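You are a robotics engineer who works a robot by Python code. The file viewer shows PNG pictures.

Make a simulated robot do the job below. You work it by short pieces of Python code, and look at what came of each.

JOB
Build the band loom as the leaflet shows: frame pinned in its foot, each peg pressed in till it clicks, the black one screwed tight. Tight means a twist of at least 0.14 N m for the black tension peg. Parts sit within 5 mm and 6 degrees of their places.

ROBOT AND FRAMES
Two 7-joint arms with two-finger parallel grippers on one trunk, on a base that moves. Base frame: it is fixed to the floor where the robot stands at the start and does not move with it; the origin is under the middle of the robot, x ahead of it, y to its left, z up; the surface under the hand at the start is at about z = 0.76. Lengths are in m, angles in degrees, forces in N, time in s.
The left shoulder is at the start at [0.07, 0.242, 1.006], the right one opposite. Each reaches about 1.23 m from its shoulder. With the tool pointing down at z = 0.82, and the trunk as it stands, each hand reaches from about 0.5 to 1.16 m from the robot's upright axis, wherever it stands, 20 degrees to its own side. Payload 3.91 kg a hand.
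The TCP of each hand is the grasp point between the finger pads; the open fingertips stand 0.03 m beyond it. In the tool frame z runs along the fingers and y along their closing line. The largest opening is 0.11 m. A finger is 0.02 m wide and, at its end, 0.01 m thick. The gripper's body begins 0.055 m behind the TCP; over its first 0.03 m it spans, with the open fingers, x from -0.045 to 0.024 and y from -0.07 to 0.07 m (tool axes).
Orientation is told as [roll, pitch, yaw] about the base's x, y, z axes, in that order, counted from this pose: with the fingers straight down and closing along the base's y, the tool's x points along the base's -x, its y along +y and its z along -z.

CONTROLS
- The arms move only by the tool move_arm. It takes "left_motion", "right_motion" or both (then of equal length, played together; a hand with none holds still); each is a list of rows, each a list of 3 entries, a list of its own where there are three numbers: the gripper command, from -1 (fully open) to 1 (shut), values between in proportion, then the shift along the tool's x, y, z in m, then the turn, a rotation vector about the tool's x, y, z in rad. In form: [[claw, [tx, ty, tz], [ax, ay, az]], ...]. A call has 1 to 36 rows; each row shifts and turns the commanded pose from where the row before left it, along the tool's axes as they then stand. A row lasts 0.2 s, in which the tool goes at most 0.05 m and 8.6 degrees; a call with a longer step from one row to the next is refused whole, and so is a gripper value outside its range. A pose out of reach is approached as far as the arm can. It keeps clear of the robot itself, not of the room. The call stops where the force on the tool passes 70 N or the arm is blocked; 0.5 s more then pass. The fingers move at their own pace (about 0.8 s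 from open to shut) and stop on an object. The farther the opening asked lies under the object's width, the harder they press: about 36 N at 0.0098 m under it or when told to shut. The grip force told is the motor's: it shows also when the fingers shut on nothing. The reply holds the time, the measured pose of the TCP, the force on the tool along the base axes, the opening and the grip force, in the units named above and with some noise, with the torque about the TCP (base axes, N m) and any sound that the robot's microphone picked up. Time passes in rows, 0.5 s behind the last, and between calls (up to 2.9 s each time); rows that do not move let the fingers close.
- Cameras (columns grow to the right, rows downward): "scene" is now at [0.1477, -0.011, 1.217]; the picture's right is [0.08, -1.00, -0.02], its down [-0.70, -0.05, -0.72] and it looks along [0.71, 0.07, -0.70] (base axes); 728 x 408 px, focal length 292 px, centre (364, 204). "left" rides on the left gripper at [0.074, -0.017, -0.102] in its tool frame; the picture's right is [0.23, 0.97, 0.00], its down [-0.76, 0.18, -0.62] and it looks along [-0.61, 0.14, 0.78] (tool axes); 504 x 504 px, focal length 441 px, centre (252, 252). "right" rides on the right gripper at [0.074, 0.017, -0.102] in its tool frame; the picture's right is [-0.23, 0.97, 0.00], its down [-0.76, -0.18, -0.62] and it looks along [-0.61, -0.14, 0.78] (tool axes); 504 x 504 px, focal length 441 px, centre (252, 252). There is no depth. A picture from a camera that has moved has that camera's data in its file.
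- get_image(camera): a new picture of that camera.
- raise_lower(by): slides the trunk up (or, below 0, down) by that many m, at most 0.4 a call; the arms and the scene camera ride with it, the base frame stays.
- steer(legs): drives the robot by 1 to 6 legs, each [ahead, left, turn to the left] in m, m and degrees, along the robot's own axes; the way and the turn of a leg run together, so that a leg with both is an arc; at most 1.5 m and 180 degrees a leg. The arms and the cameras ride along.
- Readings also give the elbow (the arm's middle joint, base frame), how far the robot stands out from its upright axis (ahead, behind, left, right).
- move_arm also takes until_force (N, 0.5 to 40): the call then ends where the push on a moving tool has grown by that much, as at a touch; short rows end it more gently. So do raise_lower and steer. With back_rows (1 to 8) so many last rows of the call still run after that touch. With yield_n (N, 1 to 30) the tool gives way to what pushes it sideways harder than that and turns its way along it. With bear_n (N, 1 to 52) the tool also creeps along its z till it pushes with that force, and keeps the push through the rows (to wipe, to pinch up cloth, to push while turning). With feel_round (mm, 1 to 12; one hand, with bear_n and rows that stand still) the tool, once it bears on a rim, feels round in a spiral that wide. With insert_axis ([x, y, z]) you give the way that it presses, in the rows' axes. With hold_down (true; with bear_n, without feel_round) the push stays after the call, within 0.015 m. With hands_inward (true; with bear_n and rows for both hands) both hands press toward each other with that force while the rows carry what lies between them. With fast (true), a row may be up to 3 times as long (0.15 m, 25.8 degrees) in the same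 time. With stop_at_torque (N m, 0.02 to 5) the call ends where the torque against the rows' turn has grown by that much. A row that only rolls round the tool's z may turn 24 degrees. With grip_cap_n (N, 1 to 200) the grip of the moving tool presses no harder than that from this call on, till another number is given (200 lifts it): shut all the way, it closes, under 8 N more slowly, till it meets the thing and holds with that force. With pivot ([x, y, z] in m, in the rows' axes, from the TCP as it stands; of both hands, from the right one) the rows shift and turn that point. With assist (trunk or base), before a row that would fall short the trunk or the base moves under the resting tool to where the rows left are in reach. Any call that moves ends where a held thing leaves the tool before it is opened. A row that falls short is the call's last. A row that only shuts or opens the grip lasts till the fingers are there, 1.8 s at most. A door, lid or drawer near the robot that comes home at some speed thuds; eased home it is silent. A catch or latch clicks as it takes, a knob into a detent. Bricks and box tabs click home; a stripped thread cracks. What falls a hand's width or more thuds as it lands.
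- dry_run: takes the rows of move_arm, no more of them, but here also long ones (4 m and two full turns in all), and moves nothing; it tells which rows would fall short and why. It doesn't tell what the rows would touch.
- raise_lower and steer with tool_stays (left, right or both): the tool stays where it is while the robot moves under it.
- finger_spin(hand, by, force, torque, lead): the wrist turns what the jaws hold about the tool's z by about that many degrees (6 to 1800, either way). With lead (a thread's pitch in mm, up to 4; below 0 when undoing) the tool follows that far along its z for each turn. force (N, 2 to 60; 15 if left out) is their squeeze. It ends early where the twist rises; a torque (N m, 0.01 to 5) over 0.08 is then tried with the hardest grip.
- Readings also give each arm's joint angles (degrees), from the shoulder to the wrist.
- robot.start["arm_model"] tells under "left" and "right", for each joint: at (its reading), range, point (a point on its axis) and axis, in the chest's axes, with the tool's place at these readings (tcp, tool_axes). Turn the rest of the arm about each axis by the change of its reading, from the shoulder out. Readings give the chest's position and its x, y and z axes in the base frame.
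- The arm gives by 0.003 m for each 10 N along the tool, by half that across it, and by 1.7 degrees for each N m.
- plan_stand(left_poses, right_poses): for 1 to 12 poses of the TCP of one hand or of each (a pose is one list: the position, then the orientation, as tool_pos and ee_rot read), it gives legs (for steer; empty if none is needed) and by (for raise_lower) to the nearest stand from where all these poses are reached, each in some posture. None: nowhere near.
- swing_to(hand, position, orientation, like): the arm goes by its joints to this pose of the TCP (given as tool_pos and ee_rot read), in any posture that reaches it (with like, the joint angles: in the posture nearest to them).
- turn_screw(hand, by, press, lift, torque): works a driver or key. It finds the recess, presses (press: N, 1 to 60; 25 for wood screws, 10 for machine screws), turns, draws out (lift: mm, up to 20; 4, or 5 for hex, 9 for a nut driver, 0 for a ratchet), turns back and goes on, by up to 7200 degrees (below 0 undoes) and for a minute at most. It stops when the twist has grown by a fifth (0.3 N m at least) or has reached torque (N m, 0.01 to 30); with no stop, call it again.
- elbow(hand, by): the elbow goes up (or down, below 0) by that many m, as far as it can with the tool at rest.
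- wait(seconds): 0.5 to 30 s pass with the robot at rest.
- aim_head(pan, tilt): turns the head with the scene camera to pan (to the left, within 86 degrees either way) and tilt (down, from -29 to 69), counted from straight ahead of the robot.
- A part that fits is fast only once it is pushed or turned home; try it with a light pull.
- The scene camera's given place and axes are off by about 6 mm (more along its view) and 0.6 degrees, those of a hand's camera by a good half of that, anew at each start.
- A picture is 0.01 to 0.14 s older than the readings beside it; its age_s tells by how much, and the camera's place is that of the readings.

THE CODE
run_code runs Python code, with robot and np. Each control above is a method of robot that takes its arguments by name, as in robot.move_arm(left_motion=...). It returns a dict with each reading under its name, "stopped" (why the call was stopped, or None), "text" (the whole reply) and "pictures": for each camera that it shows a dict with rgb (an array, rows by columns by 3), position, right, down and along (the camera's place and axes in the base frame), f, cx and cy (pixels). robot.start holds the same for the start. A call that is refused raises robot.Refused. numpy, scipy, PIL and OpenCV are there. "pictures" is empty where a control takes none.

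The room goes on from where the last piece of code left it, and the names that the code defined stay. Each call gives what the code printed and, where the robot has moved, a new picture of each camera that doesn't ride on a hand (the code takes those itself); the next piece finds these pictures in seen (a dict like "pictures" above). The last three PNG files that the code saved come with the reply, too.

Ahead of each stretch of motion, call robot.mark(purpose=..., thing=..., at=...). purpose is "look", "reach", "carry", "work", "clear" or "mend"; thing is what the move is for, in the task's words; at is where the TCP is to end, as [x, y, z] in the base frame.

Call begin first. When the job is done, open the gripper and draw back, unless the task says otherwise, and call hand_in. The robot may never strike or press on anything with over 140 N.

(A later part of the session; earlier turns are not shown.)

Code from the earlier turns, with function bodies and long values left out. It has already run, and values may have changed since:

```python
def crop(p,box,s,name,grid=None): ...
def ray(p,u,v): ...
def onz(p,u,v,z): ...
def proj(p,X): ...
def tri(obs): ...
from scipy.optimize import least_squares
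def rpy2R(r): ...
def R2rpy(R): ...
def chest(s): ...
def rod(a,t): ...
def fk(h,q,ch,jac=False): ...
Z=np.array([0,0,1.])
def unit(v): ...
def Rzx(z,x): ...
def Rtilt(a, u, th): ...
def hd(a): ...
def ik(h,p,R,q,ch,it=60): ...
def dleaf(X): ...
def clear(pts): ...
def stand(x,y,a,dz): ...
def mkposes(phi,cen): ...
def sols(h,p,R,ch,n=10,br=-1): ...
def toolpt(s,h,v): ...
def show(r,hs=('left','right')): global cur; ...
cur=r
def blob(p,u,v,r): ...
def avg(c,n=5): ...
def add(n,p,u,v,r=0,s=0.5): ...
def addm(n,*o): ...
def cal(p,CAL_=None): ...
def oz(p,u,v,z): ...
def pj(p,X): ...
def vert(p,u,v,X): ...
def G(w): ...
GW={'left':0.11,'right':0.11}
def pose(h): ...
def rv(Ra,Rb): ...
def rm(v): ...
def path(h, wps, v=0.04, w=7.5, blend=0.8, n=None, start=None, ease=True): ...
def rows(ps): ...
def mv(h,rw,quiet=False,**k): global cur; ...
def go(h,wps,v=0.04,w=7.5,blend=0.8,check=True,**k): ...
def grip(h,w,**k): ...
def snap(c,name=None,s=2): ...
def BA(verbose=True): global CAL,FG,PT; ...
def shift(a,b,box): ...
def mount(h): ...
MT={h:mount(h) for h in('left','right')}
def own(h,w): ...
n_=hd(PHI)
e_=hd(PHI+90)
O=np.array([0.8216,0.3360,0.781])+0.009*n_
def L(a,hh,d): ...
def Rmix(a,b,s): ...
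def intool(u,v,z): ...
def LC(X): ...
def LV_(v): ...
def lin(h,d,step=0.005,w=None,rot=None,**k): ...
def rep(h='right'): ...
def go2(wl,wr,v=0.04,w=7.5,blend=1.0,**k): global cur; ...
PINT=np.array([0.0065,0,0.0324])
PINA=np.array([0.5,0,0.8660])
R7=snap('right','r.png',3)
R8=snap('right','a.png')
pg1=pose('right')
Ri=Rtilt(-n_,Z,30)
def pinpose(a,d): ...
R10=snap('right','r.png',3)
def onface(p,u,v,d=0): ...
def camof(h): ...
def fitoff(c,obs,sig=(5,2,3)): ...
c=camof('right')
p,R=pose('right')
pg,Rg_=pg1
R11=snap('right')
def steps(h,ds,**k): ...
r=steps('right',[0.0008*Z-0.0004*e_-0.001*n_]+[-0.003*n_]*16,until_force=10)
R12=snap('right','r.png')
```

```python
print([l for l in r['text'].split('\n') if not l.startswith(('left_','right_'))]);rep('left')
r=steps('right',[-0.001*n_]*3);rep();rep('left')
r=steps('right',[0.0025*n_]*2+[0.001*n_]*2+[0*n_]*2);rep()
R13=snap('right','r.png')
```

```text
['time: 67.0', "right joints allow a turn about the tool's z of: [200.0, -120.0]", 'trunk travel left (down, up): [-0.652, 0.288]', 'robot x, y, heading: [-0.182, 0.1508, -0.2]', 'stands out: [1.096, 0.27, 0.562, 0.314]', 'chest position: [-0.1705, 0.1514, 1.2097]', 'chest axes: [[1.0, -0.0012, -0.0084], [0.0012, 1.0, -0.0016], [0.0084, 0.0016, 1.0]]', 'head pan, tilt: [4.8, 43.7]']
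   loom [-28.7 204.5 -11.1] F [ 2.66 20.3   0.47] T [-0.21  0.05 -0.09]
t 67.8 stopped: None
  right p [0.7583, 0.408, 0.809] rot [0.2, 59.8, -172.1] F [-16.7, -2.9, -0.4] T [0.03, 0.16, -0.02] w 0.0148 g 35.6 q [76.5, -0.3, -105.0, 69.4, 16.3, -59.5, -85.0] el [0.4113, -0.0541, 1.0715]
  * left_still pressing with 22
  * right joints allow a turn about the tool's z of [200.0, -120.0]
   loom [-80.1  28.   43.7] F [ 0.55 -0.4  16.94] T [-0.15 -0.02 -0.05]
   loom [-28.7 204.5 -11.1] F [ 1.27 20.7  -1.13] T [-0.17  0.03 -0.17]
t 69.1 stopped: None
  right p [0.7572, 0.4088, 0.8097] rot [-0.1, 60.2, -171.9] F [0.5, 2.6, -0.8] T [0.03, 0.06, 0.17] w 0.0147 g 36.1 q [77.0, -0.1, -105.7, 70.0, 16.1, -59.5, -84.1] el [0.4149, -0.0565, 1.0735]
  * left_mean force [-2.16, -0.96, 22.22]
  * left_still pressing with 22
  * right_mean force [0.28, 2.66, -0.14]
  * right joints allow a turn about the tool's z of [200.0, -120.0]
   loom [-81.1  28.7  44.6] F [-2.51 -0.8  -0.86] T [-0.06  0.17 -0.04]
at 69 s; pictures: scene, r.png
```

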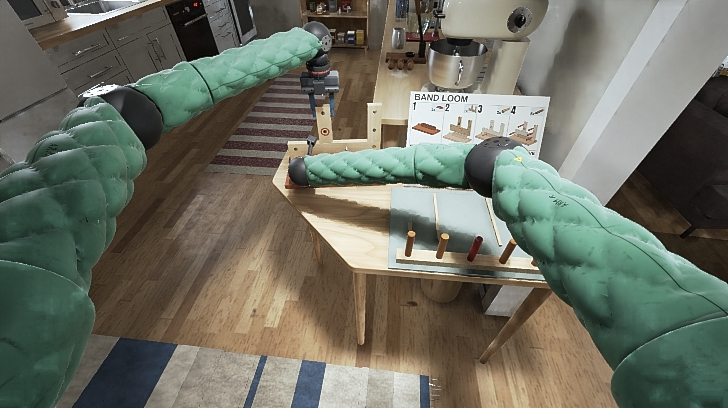

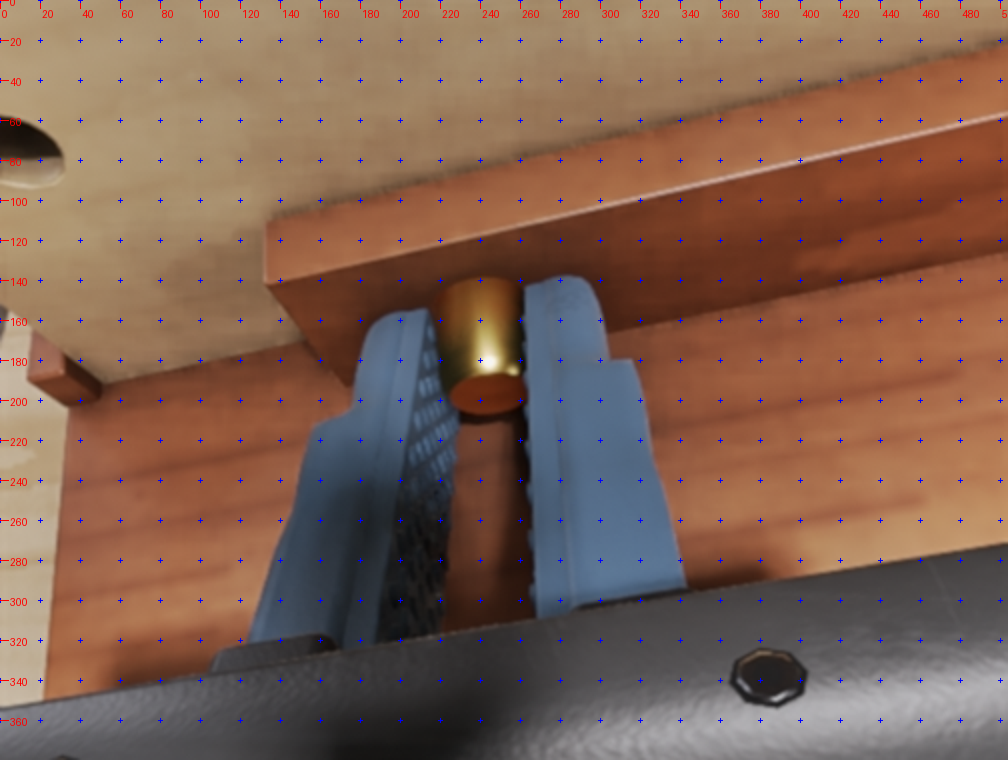

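```python
r=steps('right',[0.002*n_+0.0004*e_]+[0*n_]*2);rep()
R14=snap('right','r.png');print(shift(R12,R14,(120,90,180,150)),shift(R12,R13,(120,90,180,150)))
L10=snap('left');crop(L10,(100,0,260,100),8,'a.png',10)
```

```text
t 69.8 stopped: None
  right p [0.7566, 0.4075, 0.81] rot [-0.2, 60.2, -171.8] F [0.7, 4.1, 0.0] T [0.03, 0.0, 0.22] w 0.0147 g 35.6 q [77.0, 0.0, -105.7, 70.4, 16.0, -59.6, -84.1] el [0.4131, -0.059, 1.0742]
  * left_mean force [-1.28, -1.2, 22.18]
  * left_still pressing with 22
  * right_mean force [0.56, 4.58, -0.43]
  * right joints allow a turn about the tool's z of [200.0, -120.0]
   loom [-79.9  29.   45.4] F [-3.96  0.   -1.26] T [ 0.    0.22 -0.03]
[-0.1323 -7.2898] [ 0.0108 -2.5531]
at 70 s; pictures: scene, r.png, a.png
```

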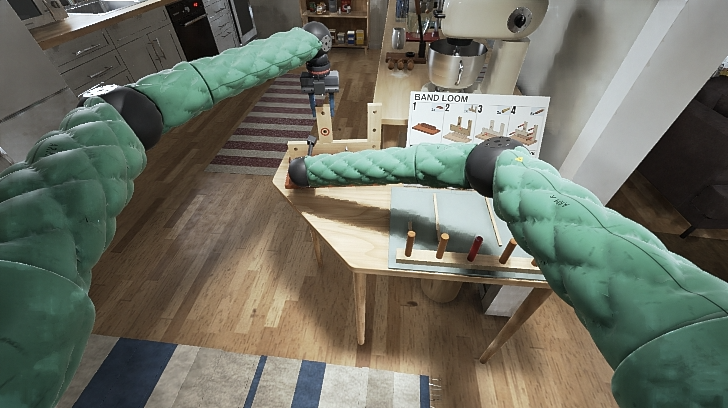

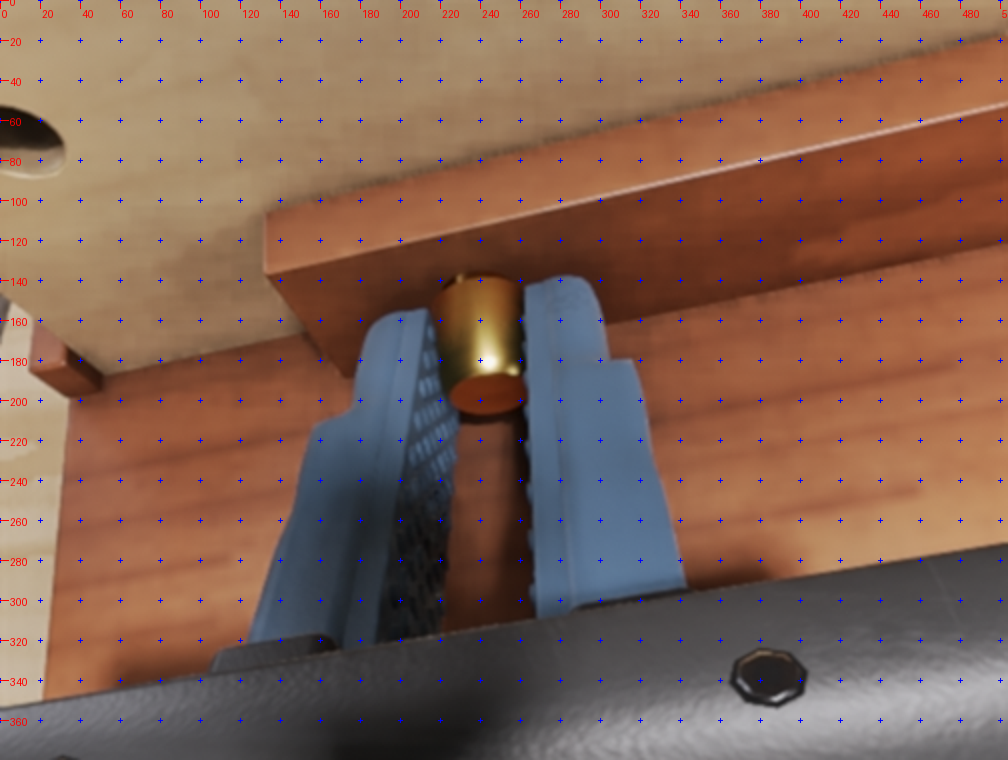

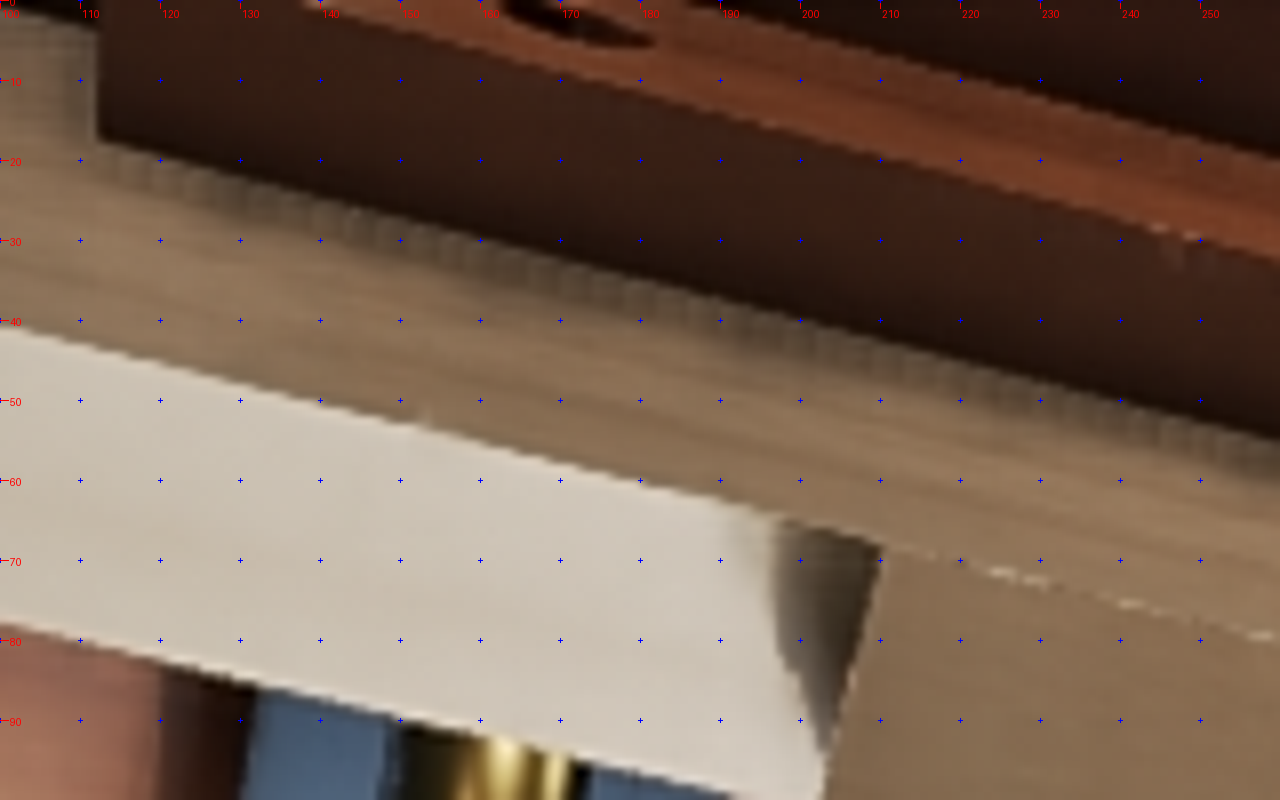

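```python
def snd(r): 
    s=[l for l in r['text'].split('\n') if not l.startswith(('left_','right_','time','trunk','robot x','stands','chest','head','right joints','left joints'))]
    if s: print('   >>',s)
r=steps('right',[-0.003*n_-0.0008*e_,-0.003*n_,-0.002*n_,-0.002*n_,-0.001*n_,-0.001*n_,0*n_,0*n_]);rep();rep('left');snd(r)
R15=snap('right','r.png');print(shift(R12,R15,(120,90,180,150)),shift(R12,R15,(222,165,262,210)))
L11=snap('left','l.png');print(shift(L10,L11,(420,240,500,340)))
```

```text
t 71.5 stopped: None
  right p [0.7605, 0.4078, 0.8098] rot [0.1, 59.9, -172.3] F [-18.3, -3.6, 0.6] T [-0.06, 0.1, -0.19] w 0.0148 g 36.0 q [76.9, -0.5, -105.5, 69.1, 16.7, -59.5, -84.6] el [0.4146, -0.057, 1.0741]
  * left_mean force [1.81, -1.58, 20.76]
  * left_still pressing with 22
  * right_mean force [-18.55, -4.22, 1.6]
  * right joints allow a turn about the tool's z of [200.0, -120.0]
   loom [-79.6  28.8  41.5] F [ 1.02  0.6  18.62] T [-0.11 -0.19  0.05]
   loom [-28.6 204.  -11.3] F [ 2.77 20.3  -1.73] T [-0.02 -0.14 -0.15]
[0.5058 1.2104] [ 0.0409 -0.0163]
[1.053  1.3095]
at 72 s; pictures: scene, r.png, l.png
```

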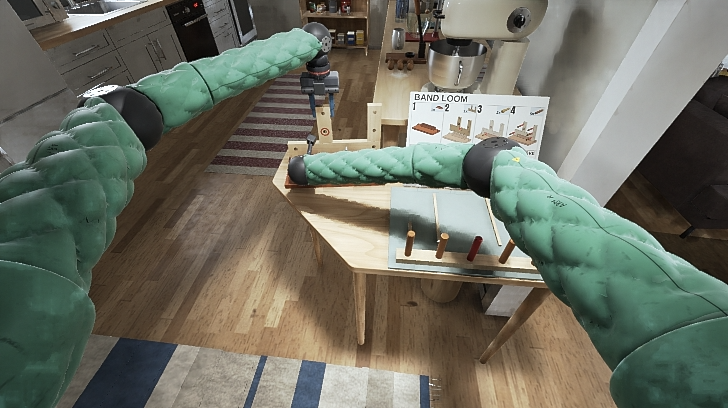

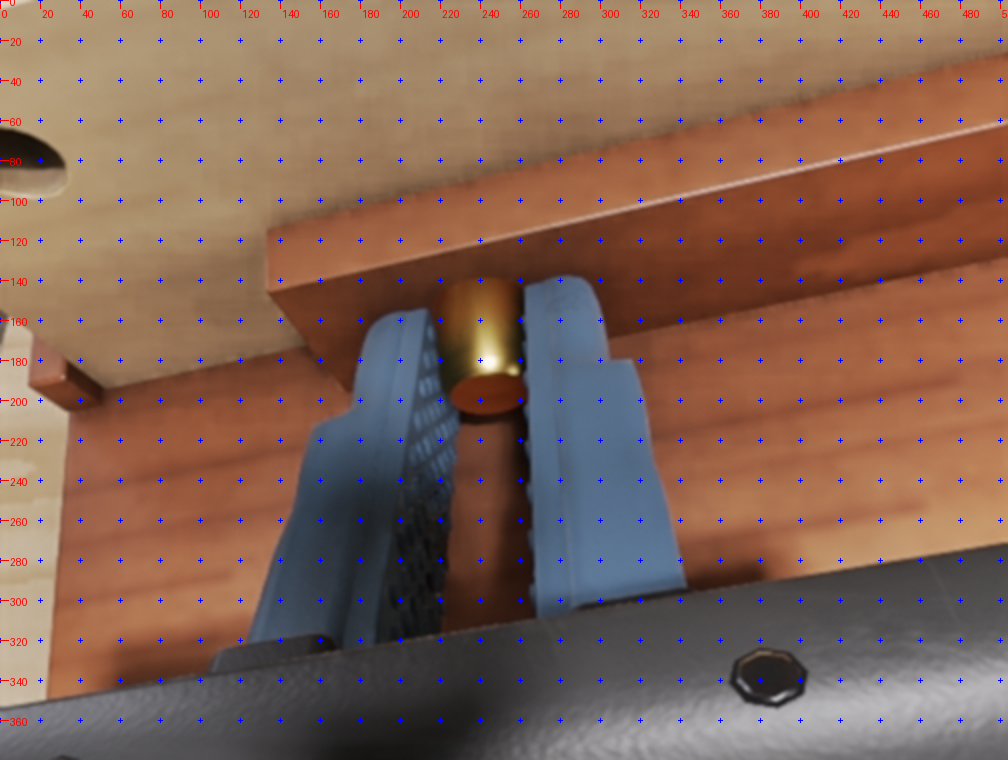

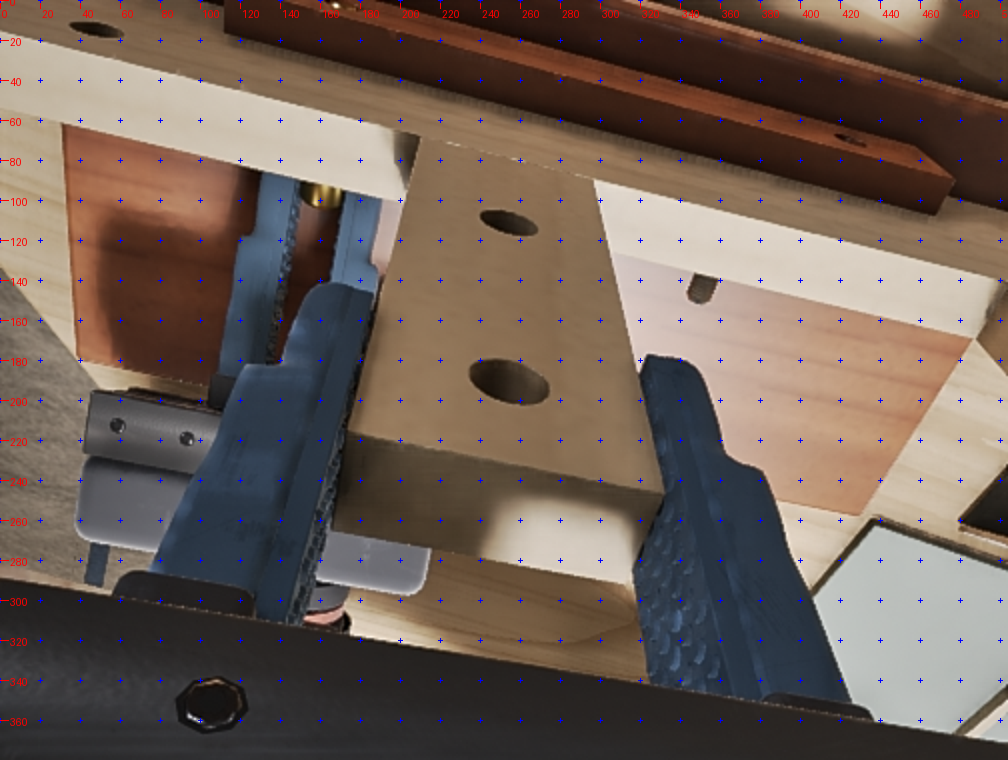

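```python
robot.mark(purpose='clear',thing='first pin',at=[0.62,0.25,0.91])
p,R=pose('right')
r=mv('right',[[1,(R.T@(0.004*n_)).tolist(),[0,0,0]],[G(0.032),(R.T@(0.001*n_)).tolist(),[0,0,0]],[G(0.032),[0,0,0],[0,0,0]]]);rep()
R16=snap('right','r.png')
r=go('right',[(p+0.04*n_+0.025*Z,R),([0.62,0.25,0.91],Rtilt(-n_,Z,45),0.035)],blend=1.5)
Rp2=Rtilt(-Z,hd(90),30);hu2=np.array([0.6503,-0.3168,0.8105]);pp2=hu2-Rp2@PINT
def simswing(h,qt,n=9):
    qn=np.array(cur[h+'_joint angles'])
    for t in np.linspace(0,1,n):
        X,R,pts=fk(h,qn+(qt-qn)*t,chest(cur));print('  ',X,R[:,2],'wrist',pts[5],'leaf',round(dleaf(X+0.03*R[:,2]),3))
s=sols('right',pp2+0.05*Z,Rp2,chest(cur),br=1);z,qt,_=min(s,key=lambda a:abs(a[0]-1.2));print(np.round(qt));simswing('right',qt)
```

```text
t 72.3 stopped: None
  right p [0.7612, 0.4091, 0.8087] rot [0.2, 60.3, -172.2] F [-10.6, 1.9, 0.8] T [-0.02, 0.02, -0.09] w 0.0314 g 0.0 q [76.8, -0.6, -105.6, 69.1, 16.1, -59.7, -84.2] el [0.4163, -0.0503, 1.0735]
  * left_still pressing with 22
  * right joints allow a turn about the tool's z of [200.0, -120.0]
   loom [-80.8  27.7  40.6] F [-3.36  0.8  10.23] T [-0.02 -0.09  0.02]
t 74.5 stopped: None
  right p [0.6206, 0.249, 0.9108] rot [-0.1, 45.2, -171.8] F [-0.7, 0.5, 0.2] T [-0.01, 0.0, 0.04] w 0.0345 g 0.0 q [85.8, 21.0, -102.7, 105.5, 35.2, -72.3, -89.5] el [0.4051, -0.2532, 1.1586]
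  * left_still pressing with 22
  * right joints allow a turn about the tool's z of [260.0, -120.0]
[  91.   52. -107.   93. -113.   94.  -47.]
   [0.6217 0.2489 0.9073] [ 0.7009  0.1027 -0.7059] wrist [0.4885 0.2294 1.0414] leaf 0.203
   [0.6742 0.26   0.9537] [ 0.7944  0.4008 -0.4564] wrist [0.5233 0.1839 1.0403] leaf 0.208
   [0.6894 0.2599 0.9922] [ 0.7096  0.6574 -0.2538] wrist [0.5545 0.1349 1.0404] leaf 0.22
   [0.6773 0.2422 1.0008] [ 0.5019  0.8381 -0.2137] wrist [0.5819 0.0829 1.0414] leaf 0.221
   [0.6573 0.197  0.9736] [ 0.2744  0.8889 -0.3669] wrist [0.6051 0.0281 1.0432] leaf 0.194
   [0.6458 0.1149 0.9238] [ 0.1159  0.7578 -0.6421] wrist [ 0.6238 -0.0292  1.0458] leaf 0.135
   [ 0.6477 -0.006   0.878 ] [ 0.0528  0.4333 -0.8998] wrist [ 0.6377 -0.0884  1.049 ] leaf 0.1
   [ 0.6544 -0.1544  0.8628] [ 0.0411 -0.0273 -0.9988] wrist [ 0.6466 -0.1493  1.0526] leaf 0.086
   [ 0.6503 -0.3062  0.8918] [-0.     -0.5    -0.8661] wrist [ 0.6503 -0.2113  1.0564] leaf 0.107
at 74 s; pictures: scene, r.png
```

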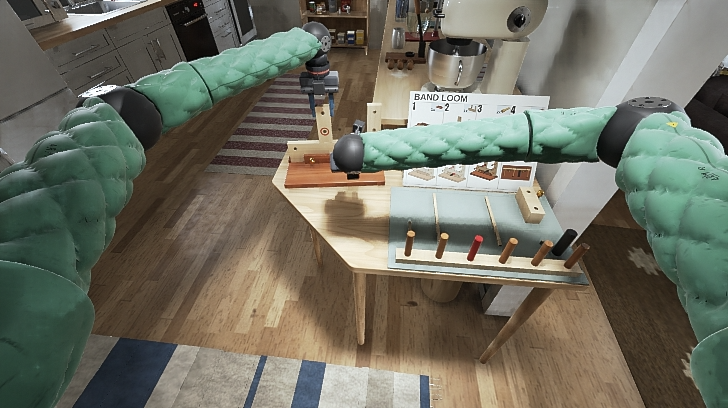

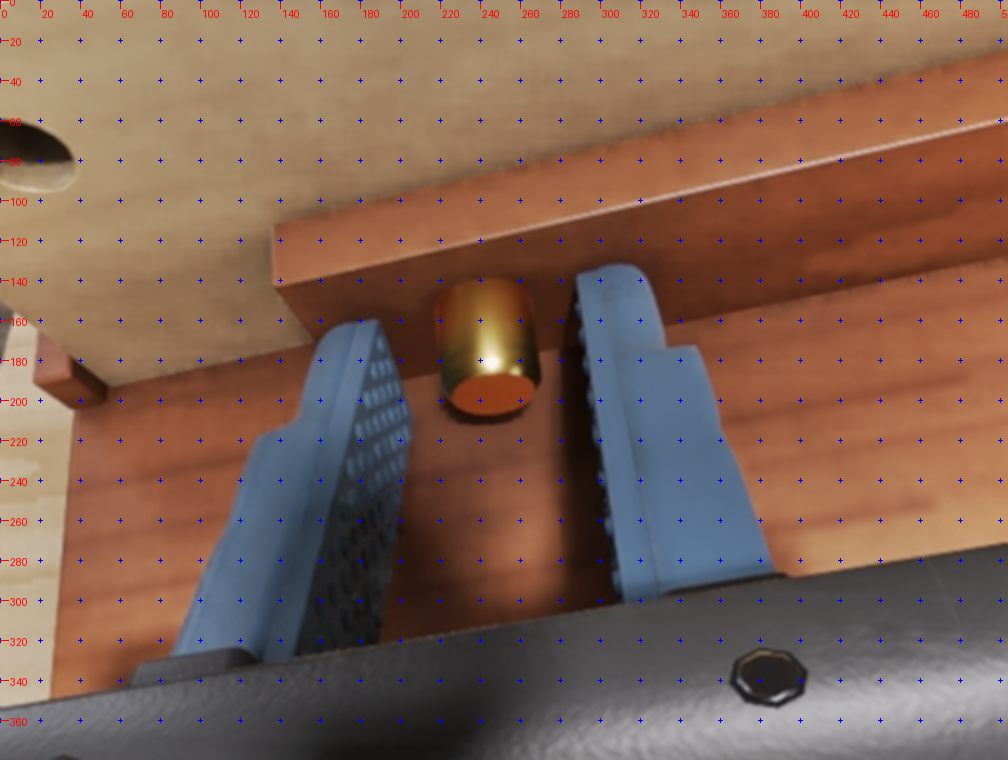

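```python
robot.mark(purpose='reach',thing='second pin',at=pp2.tolist())
r=robot.swing_to(hand='right',position=(pp2+0.06*Z).tolist(),orientation=R2rpy(Rp2).tolist(),like=qt.tolist());show(r)
R17=snap('right','r.png',3);print(pj(R17,PT['pin2']),pj(R17,PT['b2']),pj(R17,PT['b1']))
```

```text
t 80.4 stopped: None
  left p [0.8205, 0.3642, 0.9865] rot [0.0, 0.4, -172.5] F [-0.2, 3.3, 21.0] T [0.11, 0.01, -0.09] w 0.0447 g 35.6 q [84.1, 29.1, -81.7, 64.7, 82.5, -91.9, -137.3] el [0.3768, 0.6217, 1.1598]
  right p [0.6504, -0.3062, 0.9021] rot [0.0, -29.8, -89.9] F [-0.6, -0.1, -1.4] T [0.04, 0.02, 0.01] w 0.0345 g 0.1 q [90.5, 51.8, -105.4, 92.7, -113.1, 94.9, -47.2] el [0.2527, -0.4969, 1.1991]
  * left_still pressing with 22
[222.9376  49.4879] [234.979  -62.2909] [28.0168 -4.9809]
at 80 s; pictures: scene, r.png
```

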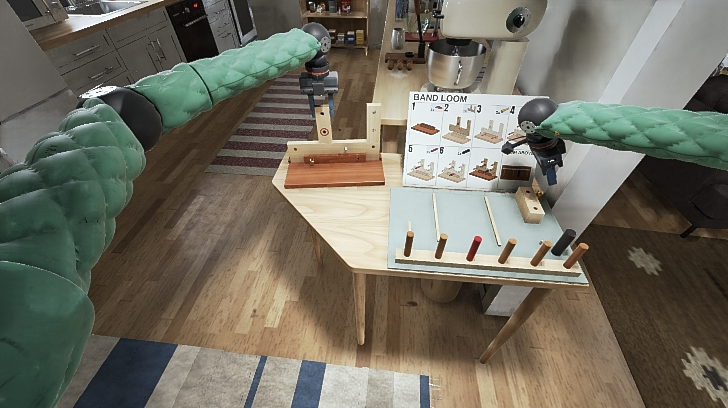

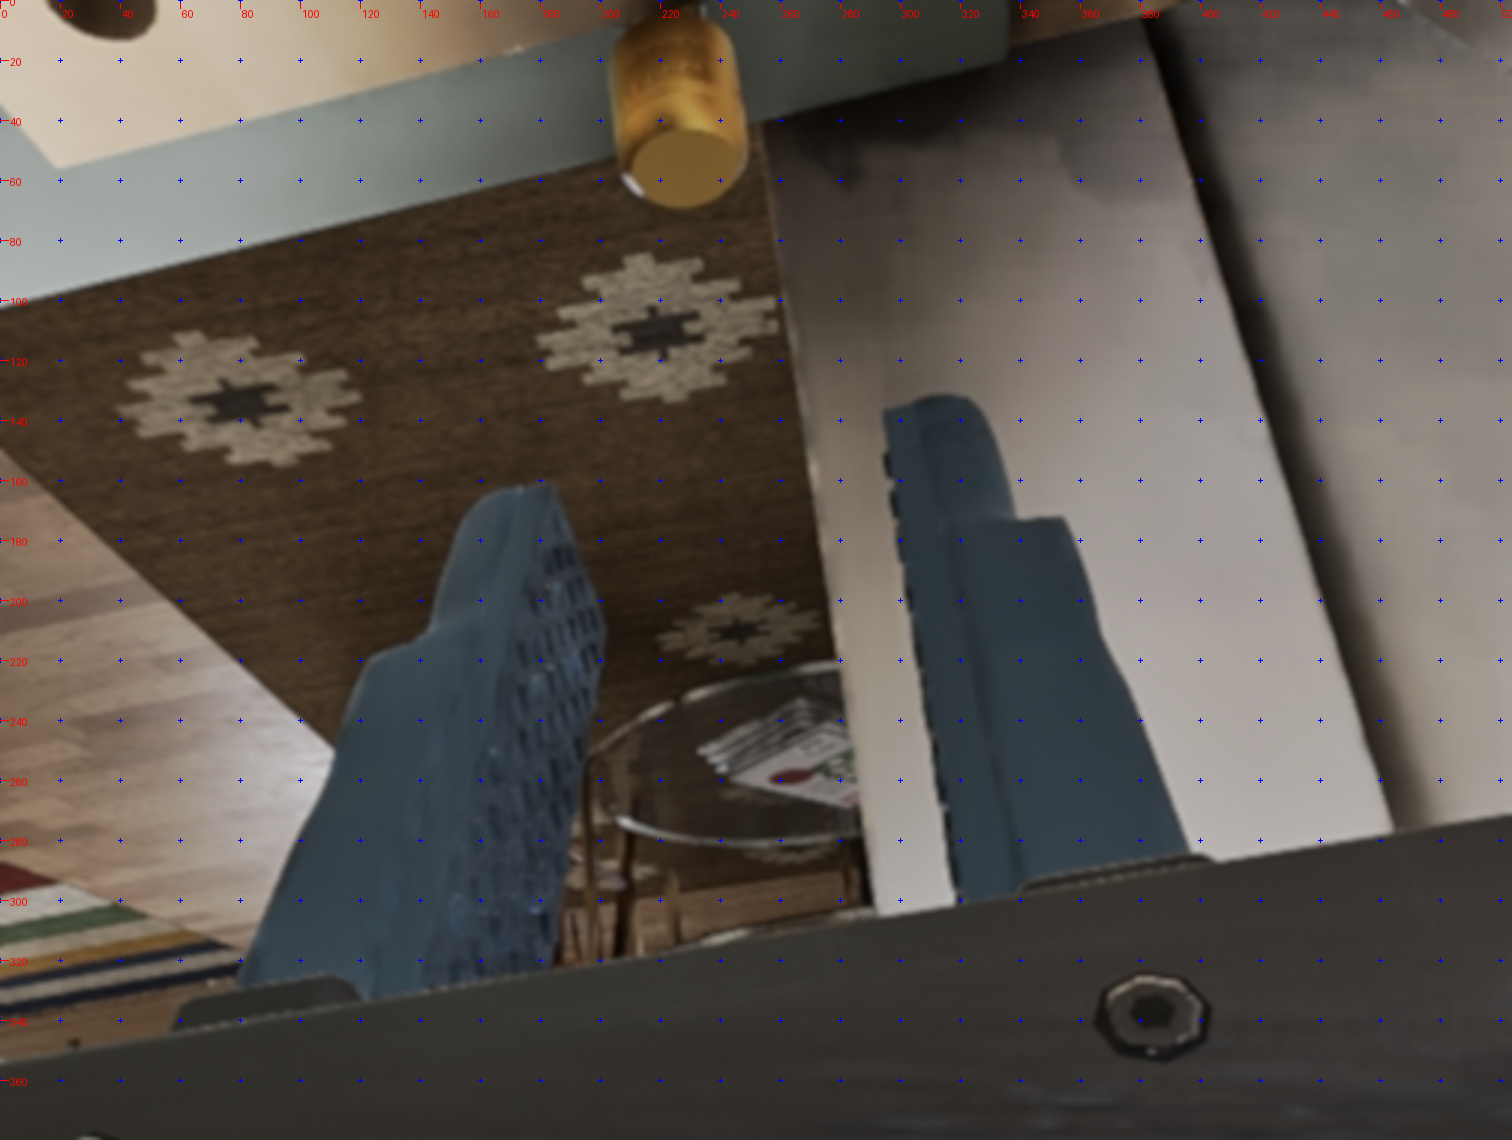

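```python
X=oz(R17,228,56,0.8262);print(X,onz(camof('right'),228,56,.8262))
hu2=np.r_[X[:2],0.8120];pp2=hu2-Rp2@PINT;print(pp2)
r=go('right',[(pp2,Rp2,0.03)],v=0.018);R18=snap('right','r.png')
```

```text
[ 0.6515 -0.3195  0.8262] [ 0.6498 -0.3186  0.8262]
[ 0.6515 -0.3089  0.8433]
t 81.8 stopped: None
  right p [0.6508, -0.3089, 0.8417] rot [-0.1, -29.8, -89.9] F [-0.6, -0.3, 0.4] T [-0.02, 0.02, 0.02] w 0.0318 g 0.2 q [86.5, 50.7, -106.2, 90.3, -115.1, 91.2, -46.2] el [0.257, -0.4902, 1.1749]
  * left_still pressing with 22
  * right joints allow a turn about the tool's z of [230.0, -130.0]
at 82 s; pictures: scene, r.png
```

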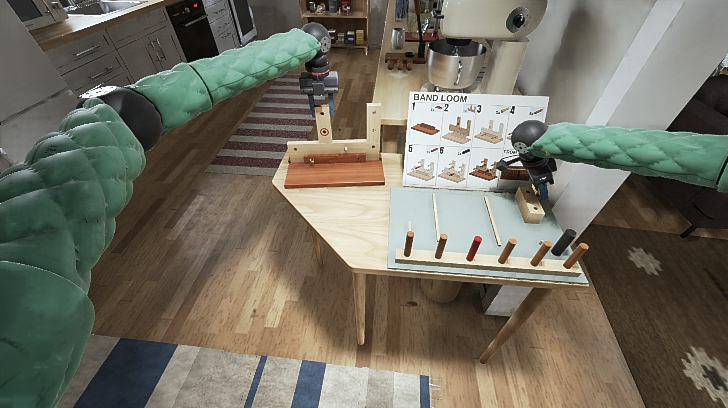

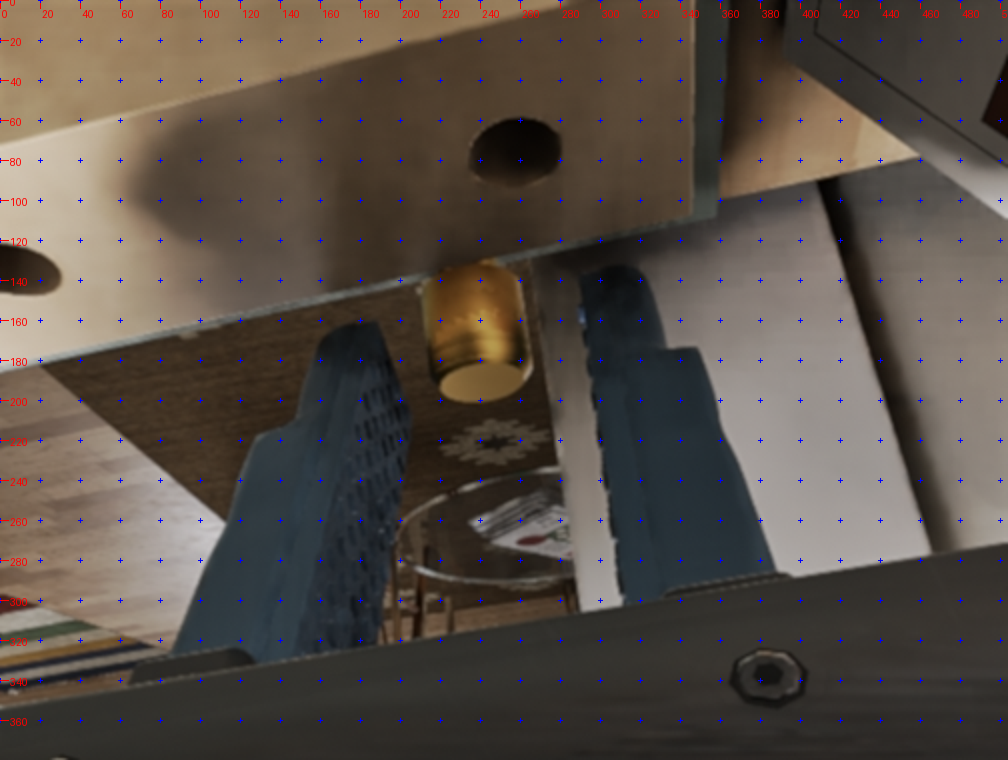

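```python
print(tri([(cal(R17),228,56),(cal(R18),241,190.5)]),tri([(cal(R7),236.3,114),(cal(R8),243,196.5)]))
steps('right',[0.001*Z],quiet=True);grip('right',0);R19=snap('right');pg2=pose('right')
robot.mark(purpose='carry',thing='second pin',at=pinpose(.08,0.024).tolist())
p,R=pose('right')
r=go('right',[(p+0.06*Z,R),(p+[-0.03,0.05,0.11],R)],v=0.03)
R20=snap('right','r.png')
tgt=pinpose(.08,0.075)+0.075*Z
s=sols('right',tgt,Ri,chest(cur),br=-1);z,qt,_=min(s,key=lambda a:abs(a[0]-1.14));print(np.round(qt));simswing('right',qt,11)
```

```text
(array([ 0.6511, -0.3192,  0.8264]), [array([-1.1,  0.1]), array([ 1.3, -0.1])]) (array([ 0.5151, -0.2374,  0.8285]), [array([-1.3,  0.1]), array([ 1.5, -0.1])])
t 83.1 stopped: None
  right p [0.6517, -0.3082, 0.8442] rot [0.0, -30.2, -89.9] F [0.7, 0.5, 1.2] T [-0.03, -0.03, -0.02] w 0.0145 g 36.1 q [86.6, 50.6, -106.3, 90.3, -115.4, 91.4, -46.1] el [0.2596, -0.4869, 1.1742]
  * left_mean force [0.92, 3.52, 20.88]
  * left_still pressing with 22
  * right_mean force [0.11, -0.29, -0.07]
  * right joints allow a turn about the tool's z of [230.0, -130.0]
t 84.7 stopped: None
  right p [0.6214, -0.2572, 0.9544] rot [0.0, -30.2, -89.9] F [-0.8, 0.8, -0.1] T [0.05, 0.0, 0.0] w 0.0145 g 35.9 q [93.6, 51.7, -104.0, 99.3, -110.4, 100.9, -42.7] el [0.2536, -0.4949, 1.222]
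  * left_still pressing with 22
  * right joints allow a turn about the tool's z of [220.0, -130.0]
[  89.   19. -113.  101.   18.  -67.  -77.]
   [ 0.6224 -0.2586  0.9524] [-0.0002 -0.5053 -0.863 ] wrist [ 0.6225 -0.1627  1.1165] leaf 0.161
   [ 0.6259 -0.1553  0.9151] [ 0.0183 -0.1734 -0.9847] wrist [ 0.6224 -0.1224  1.1022] leaf 0.137
   [ 0.6207 -0.0489  0.9009] [ 0.0049  0.1765 -0.9843] wrist [ 0.6198 -0.0825  1.088 ] leaf 0.135
   [0.6153 0.0502 0.9081] [ 0.0035  0.4899 -0.8718] wrist [ 0.6147 -0.0429  1.0737] leaf 0.145
   [0.6169 0.1339 0.9291] [ 0.0515  0.7251 -0.6867] wrist [ 0.6071 -0.0039  1.0595] leaf 0.169
   [0.6289 0.1975 0.9532] [ 0.1669  0.8579 -0.486 ] wrist [0.5972 0.0345 1.0455] leaf 0.205
   [0.6498 0.2395 0.9696] [ 0.3416  0.8811 -0.327 ] wrist [0.5849 0.072  1.0316] leaf 0.227
   [0.6735 0.261  0.9704] [ 0.5429  0.8014 -0.2511] wrist [0.5703 0.1087 1.0181] leaf 0.228
   [0.6912 0.2648 0.9533] [ 0.724   0.6341 -0.2715] wrist [0.5536 0.1443 1.0048] leaf 0.213
   [0.6942 0.2547 0.9218] [ 0.839   0.3995 -0.3694] wrist [0.5348 0.1787 0.992 ] leaf 0.189
   [0.677  0.2349 0.8846] [ 0.8576  0.1205 -0.5   ] wrist [0.514  0.212  0.9795] leaf 0.16
at 85 s; pictures: scene, r.png
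```

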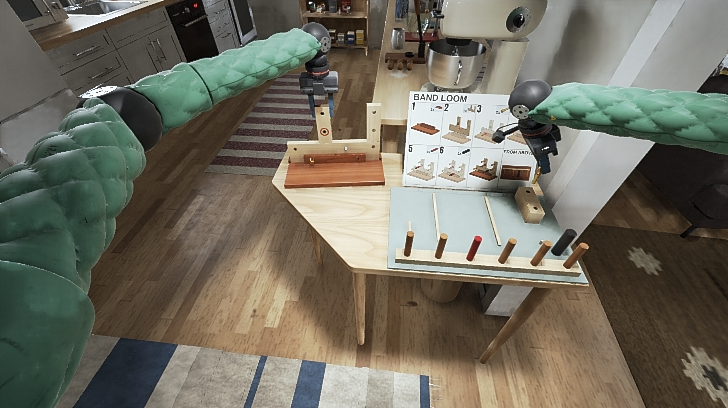

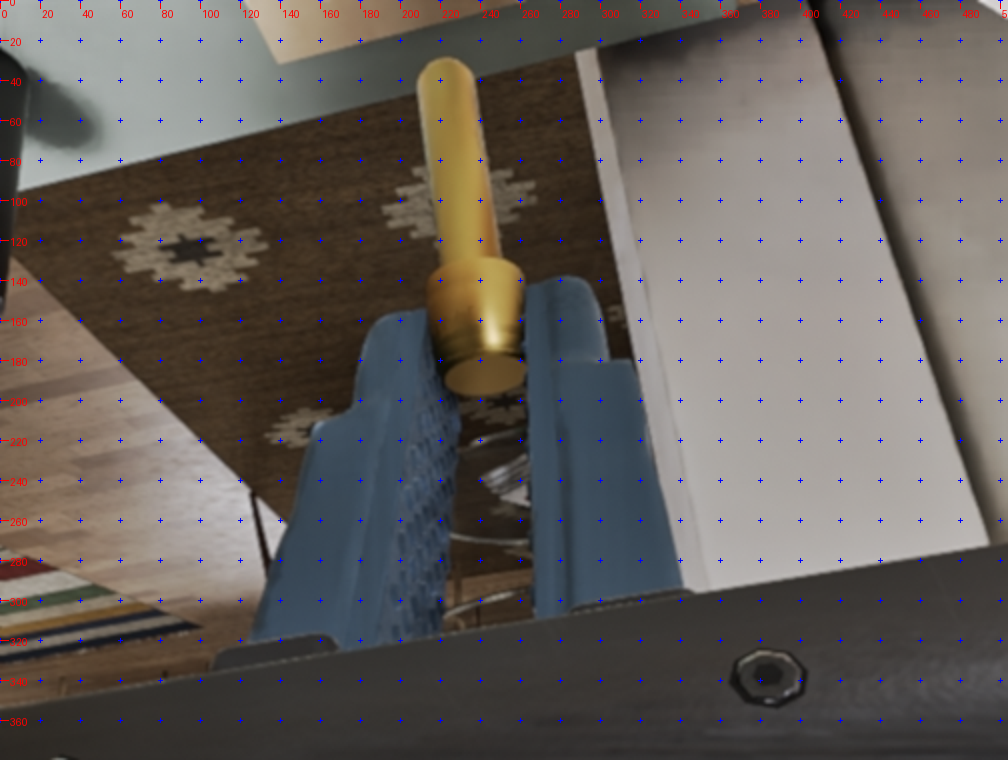

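```python
tgt=pinpose(.08,0.05)+0.04*Z
r=robot.swing_to(hand='right',position=tgt.tolist(),orientation=R2rpy(Ri).tolist(),like=qt.tolist());show(r);rep()
R21=snap('right','r.png',3);L12=snap('left');crop(L12,(280,80,440,240),7,'a.png',10)
```

```text
Traceback (most recent call last):
  File "code43", line 3, in <module>
    r=robot.swing_to(hand='right',position=tgt.tolist(),orientation=R2rpy(Ri).tolist(),like=qt.tolist());show(r);rep()
Refused: it found no way there; nothing moved
at 85 s; pictures: scene
```

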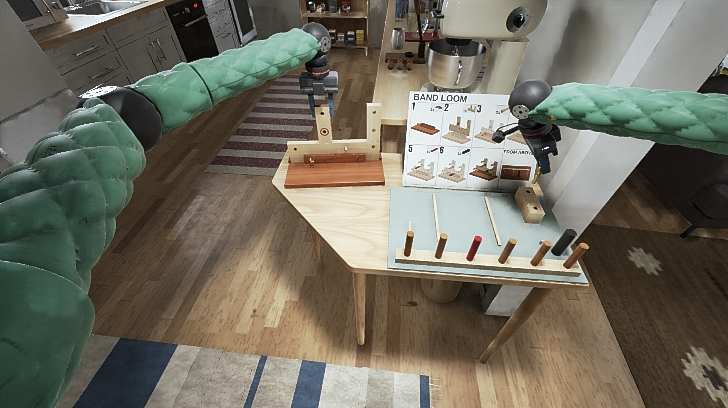

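```python
for tgt,Rt in [(pinpose(.08,0.075)+0.075*Z,Ri),(np.array([0.64,0.23,0.90]),Ri),(np.array([0.62,0.23,0.91]),Rtilt(-n_,Z,45))]:
    try:
        r=robot.swing_to(hand='right',position=tgt.tolist(),orientation=R2rpy(Rt).tolist(),like=qt.tolist());show(r);rep();break
    except robot.Refused as ex: print('refused',ex)
R21=snap('right','r.png',3);L12=snap('left','l.png',3)
```

```text
refused it found no way there; nothing moved
refused it found no way there; nothing moved
refused it found no way there; nothing moved
at 85 s; pictures: scene, r.png, l.png
```

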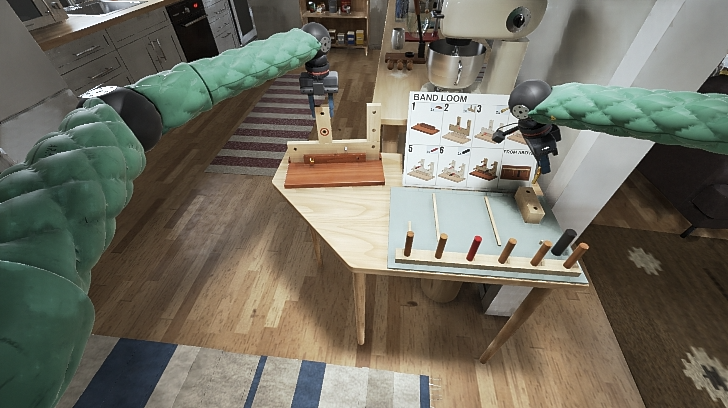

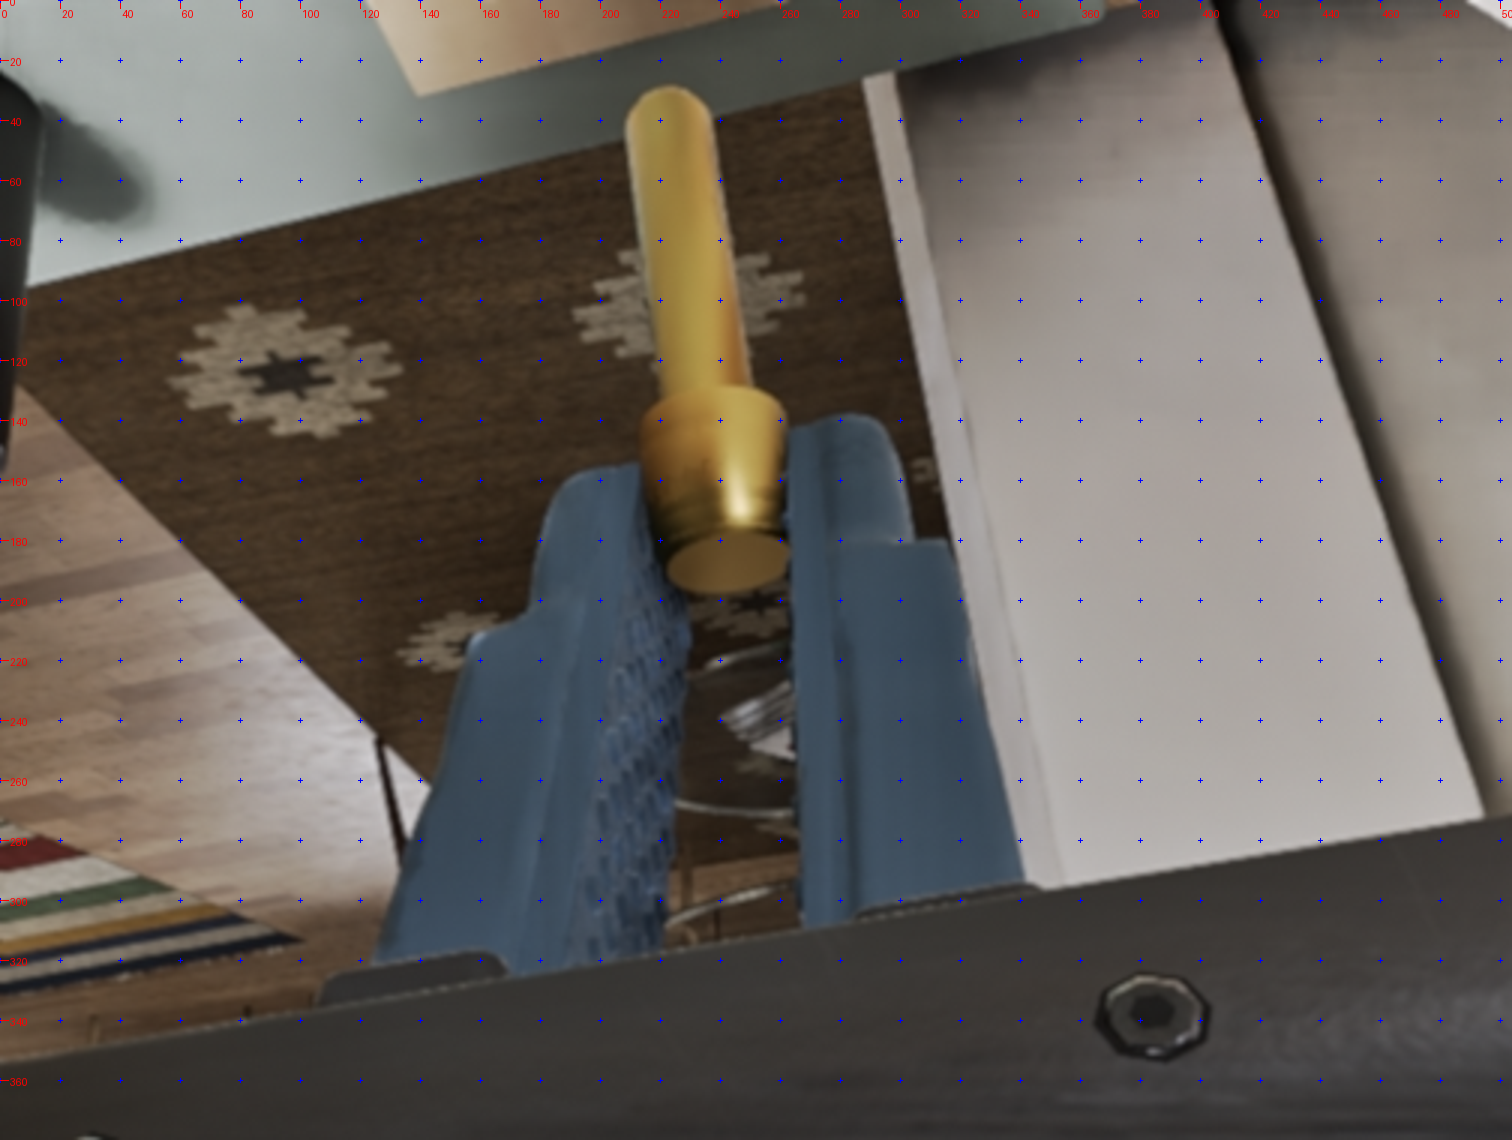

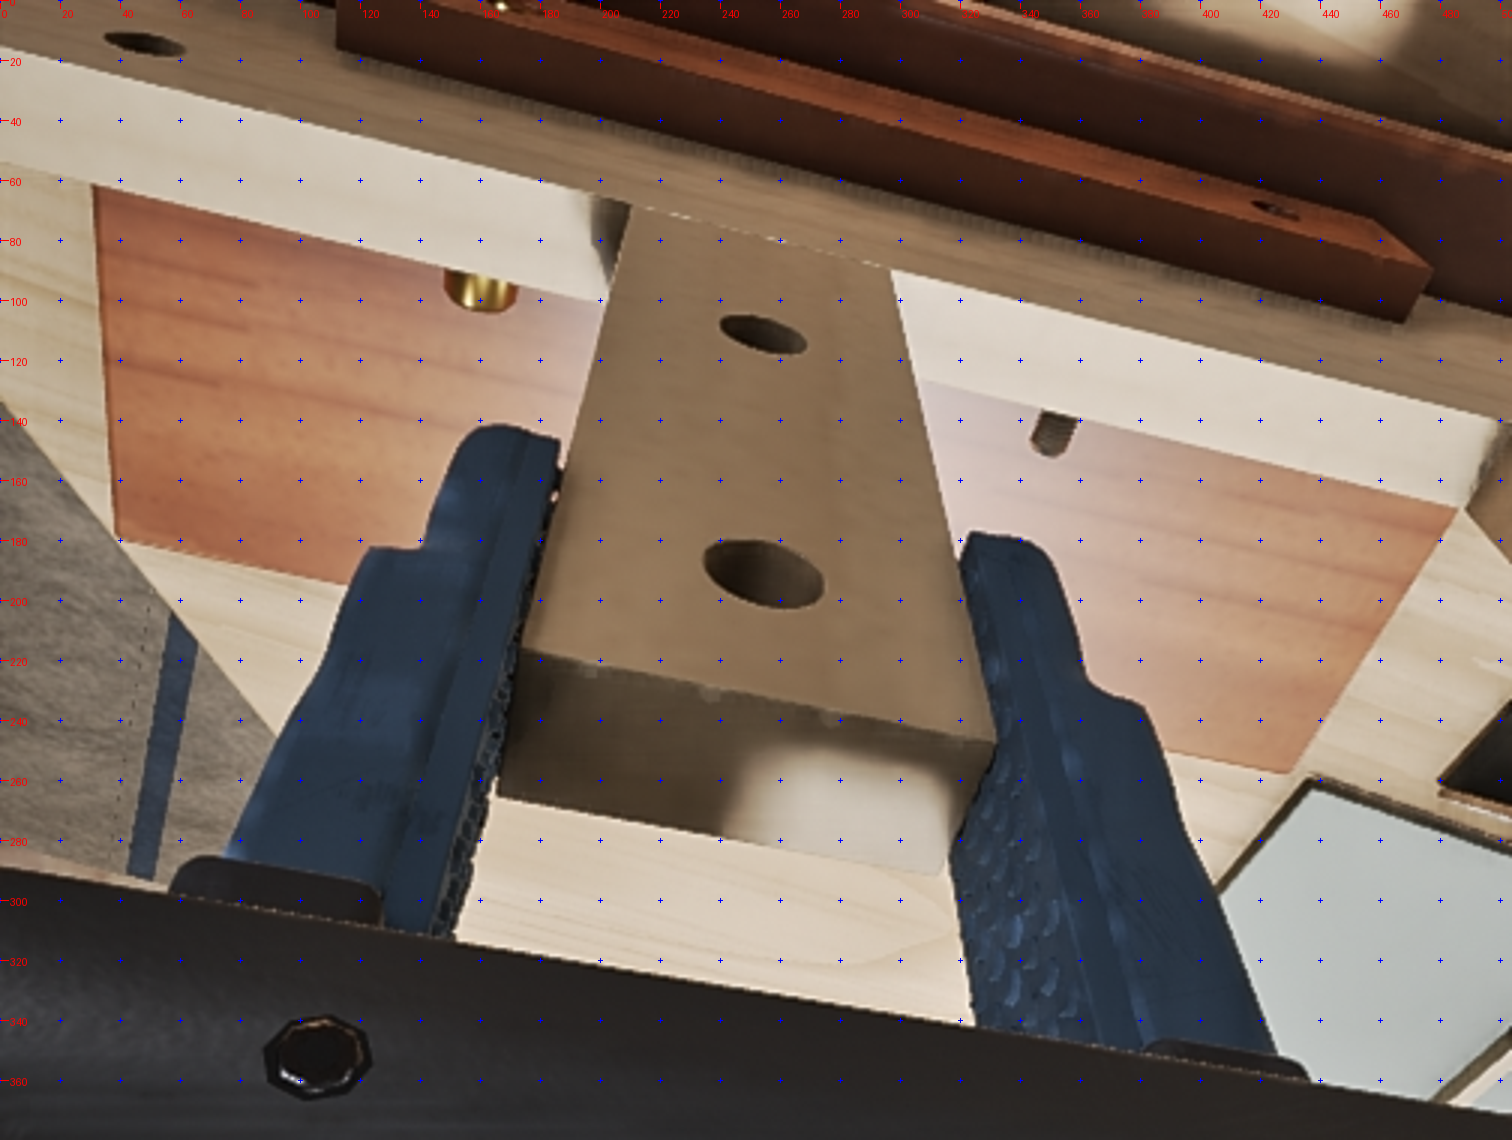

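```python
def jpath(h,qt,pt,Rt,N):
    qn=np.array(cur[h+'_joint angles']);ch=chest(cur);p0,R0_=pose(h)
    a=fk(h,qn,ch);b=fk(h,qt,ch);wt=np.ones(N);wt[0]=.5;wt[-1]=.35;wt[-2]=.75;ts=np.r_[0,np.cumsum(wt)/wt.sum()];out=[]
    for t in ts:
        X,R,_=fk(h,qn+(qt-qn)*t,ch)
        out.append((X+(p0-a[0])*(1-t)+(pt-b[0])*t,R@rm(rv(a[1],R0_)*(1-t)+rv(b[1],Rt)*t),GW[h]))
    return out
tgt=pinpose(.08,0.05)+0.035*Z
qt,er,_=ik('right',tgt,Ri,qt,chest(cur));print(qt,er)
ps=jpath('right',qt,tgt,Ri,28);rw=rows(ps)
print(max(np.linalg.norm(x[1]) for x in rw),max(np.degrees(np.linalg.norm(x[2])) for x in rw))
tipv=np.array([0.034,0,0.072])
print(np.array([LC(a+b@tipv) for a,b,_ in ps[::2]]))
print(robot.dry_run(right_motion=rw)['text'])
# does it end with the wrist able to roll as in the other posture?
for ang in (150,-150): print(ang,robot.dry_run(right_motion=rw+[[1,[0,0,0],[0,0,np.radians(ang)]]])['text'])
```

```text
[  85.848    17.4145 -113.6113   95.0022   15.5662  -63.2653  -75.9793] 3.1310954328566183e-06
0.04089073206688337 7.995909966669674
[[566.3  94.1 272.7]
 [496.7  68.4 260.3]
 [400.1  49.2 249. ]
 [305.1  47.4 240. ]
 [217.6  60.5 229.4]
 [142.2  84.2 214.1]
 [ 82.  112.7 192.1]
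 [ 38.7 139.7 163.5]
 [ 12.2 159.4 130.2]
 [  1.4 167.8  95.5]
 [  4.  162.4  64.1]
 [ 17.4 143.7  40.8]
 [ 38.7 113.9  29.9]
 [ 64.7  77.7  34.4]
 [ 80.   57.   44. ]]
every row is in reach
150 every row is in reach
-150 right hand would fall short: row 29 (row 29: joint 3, 7 at its end (1 is at the shoulder); short by 0.002 m and 18.0 degrees; another posture of the arm reaches the last pose; with assist the robot looks for a place from which the rows are in reach)
at 85 s; pictures: scene
```

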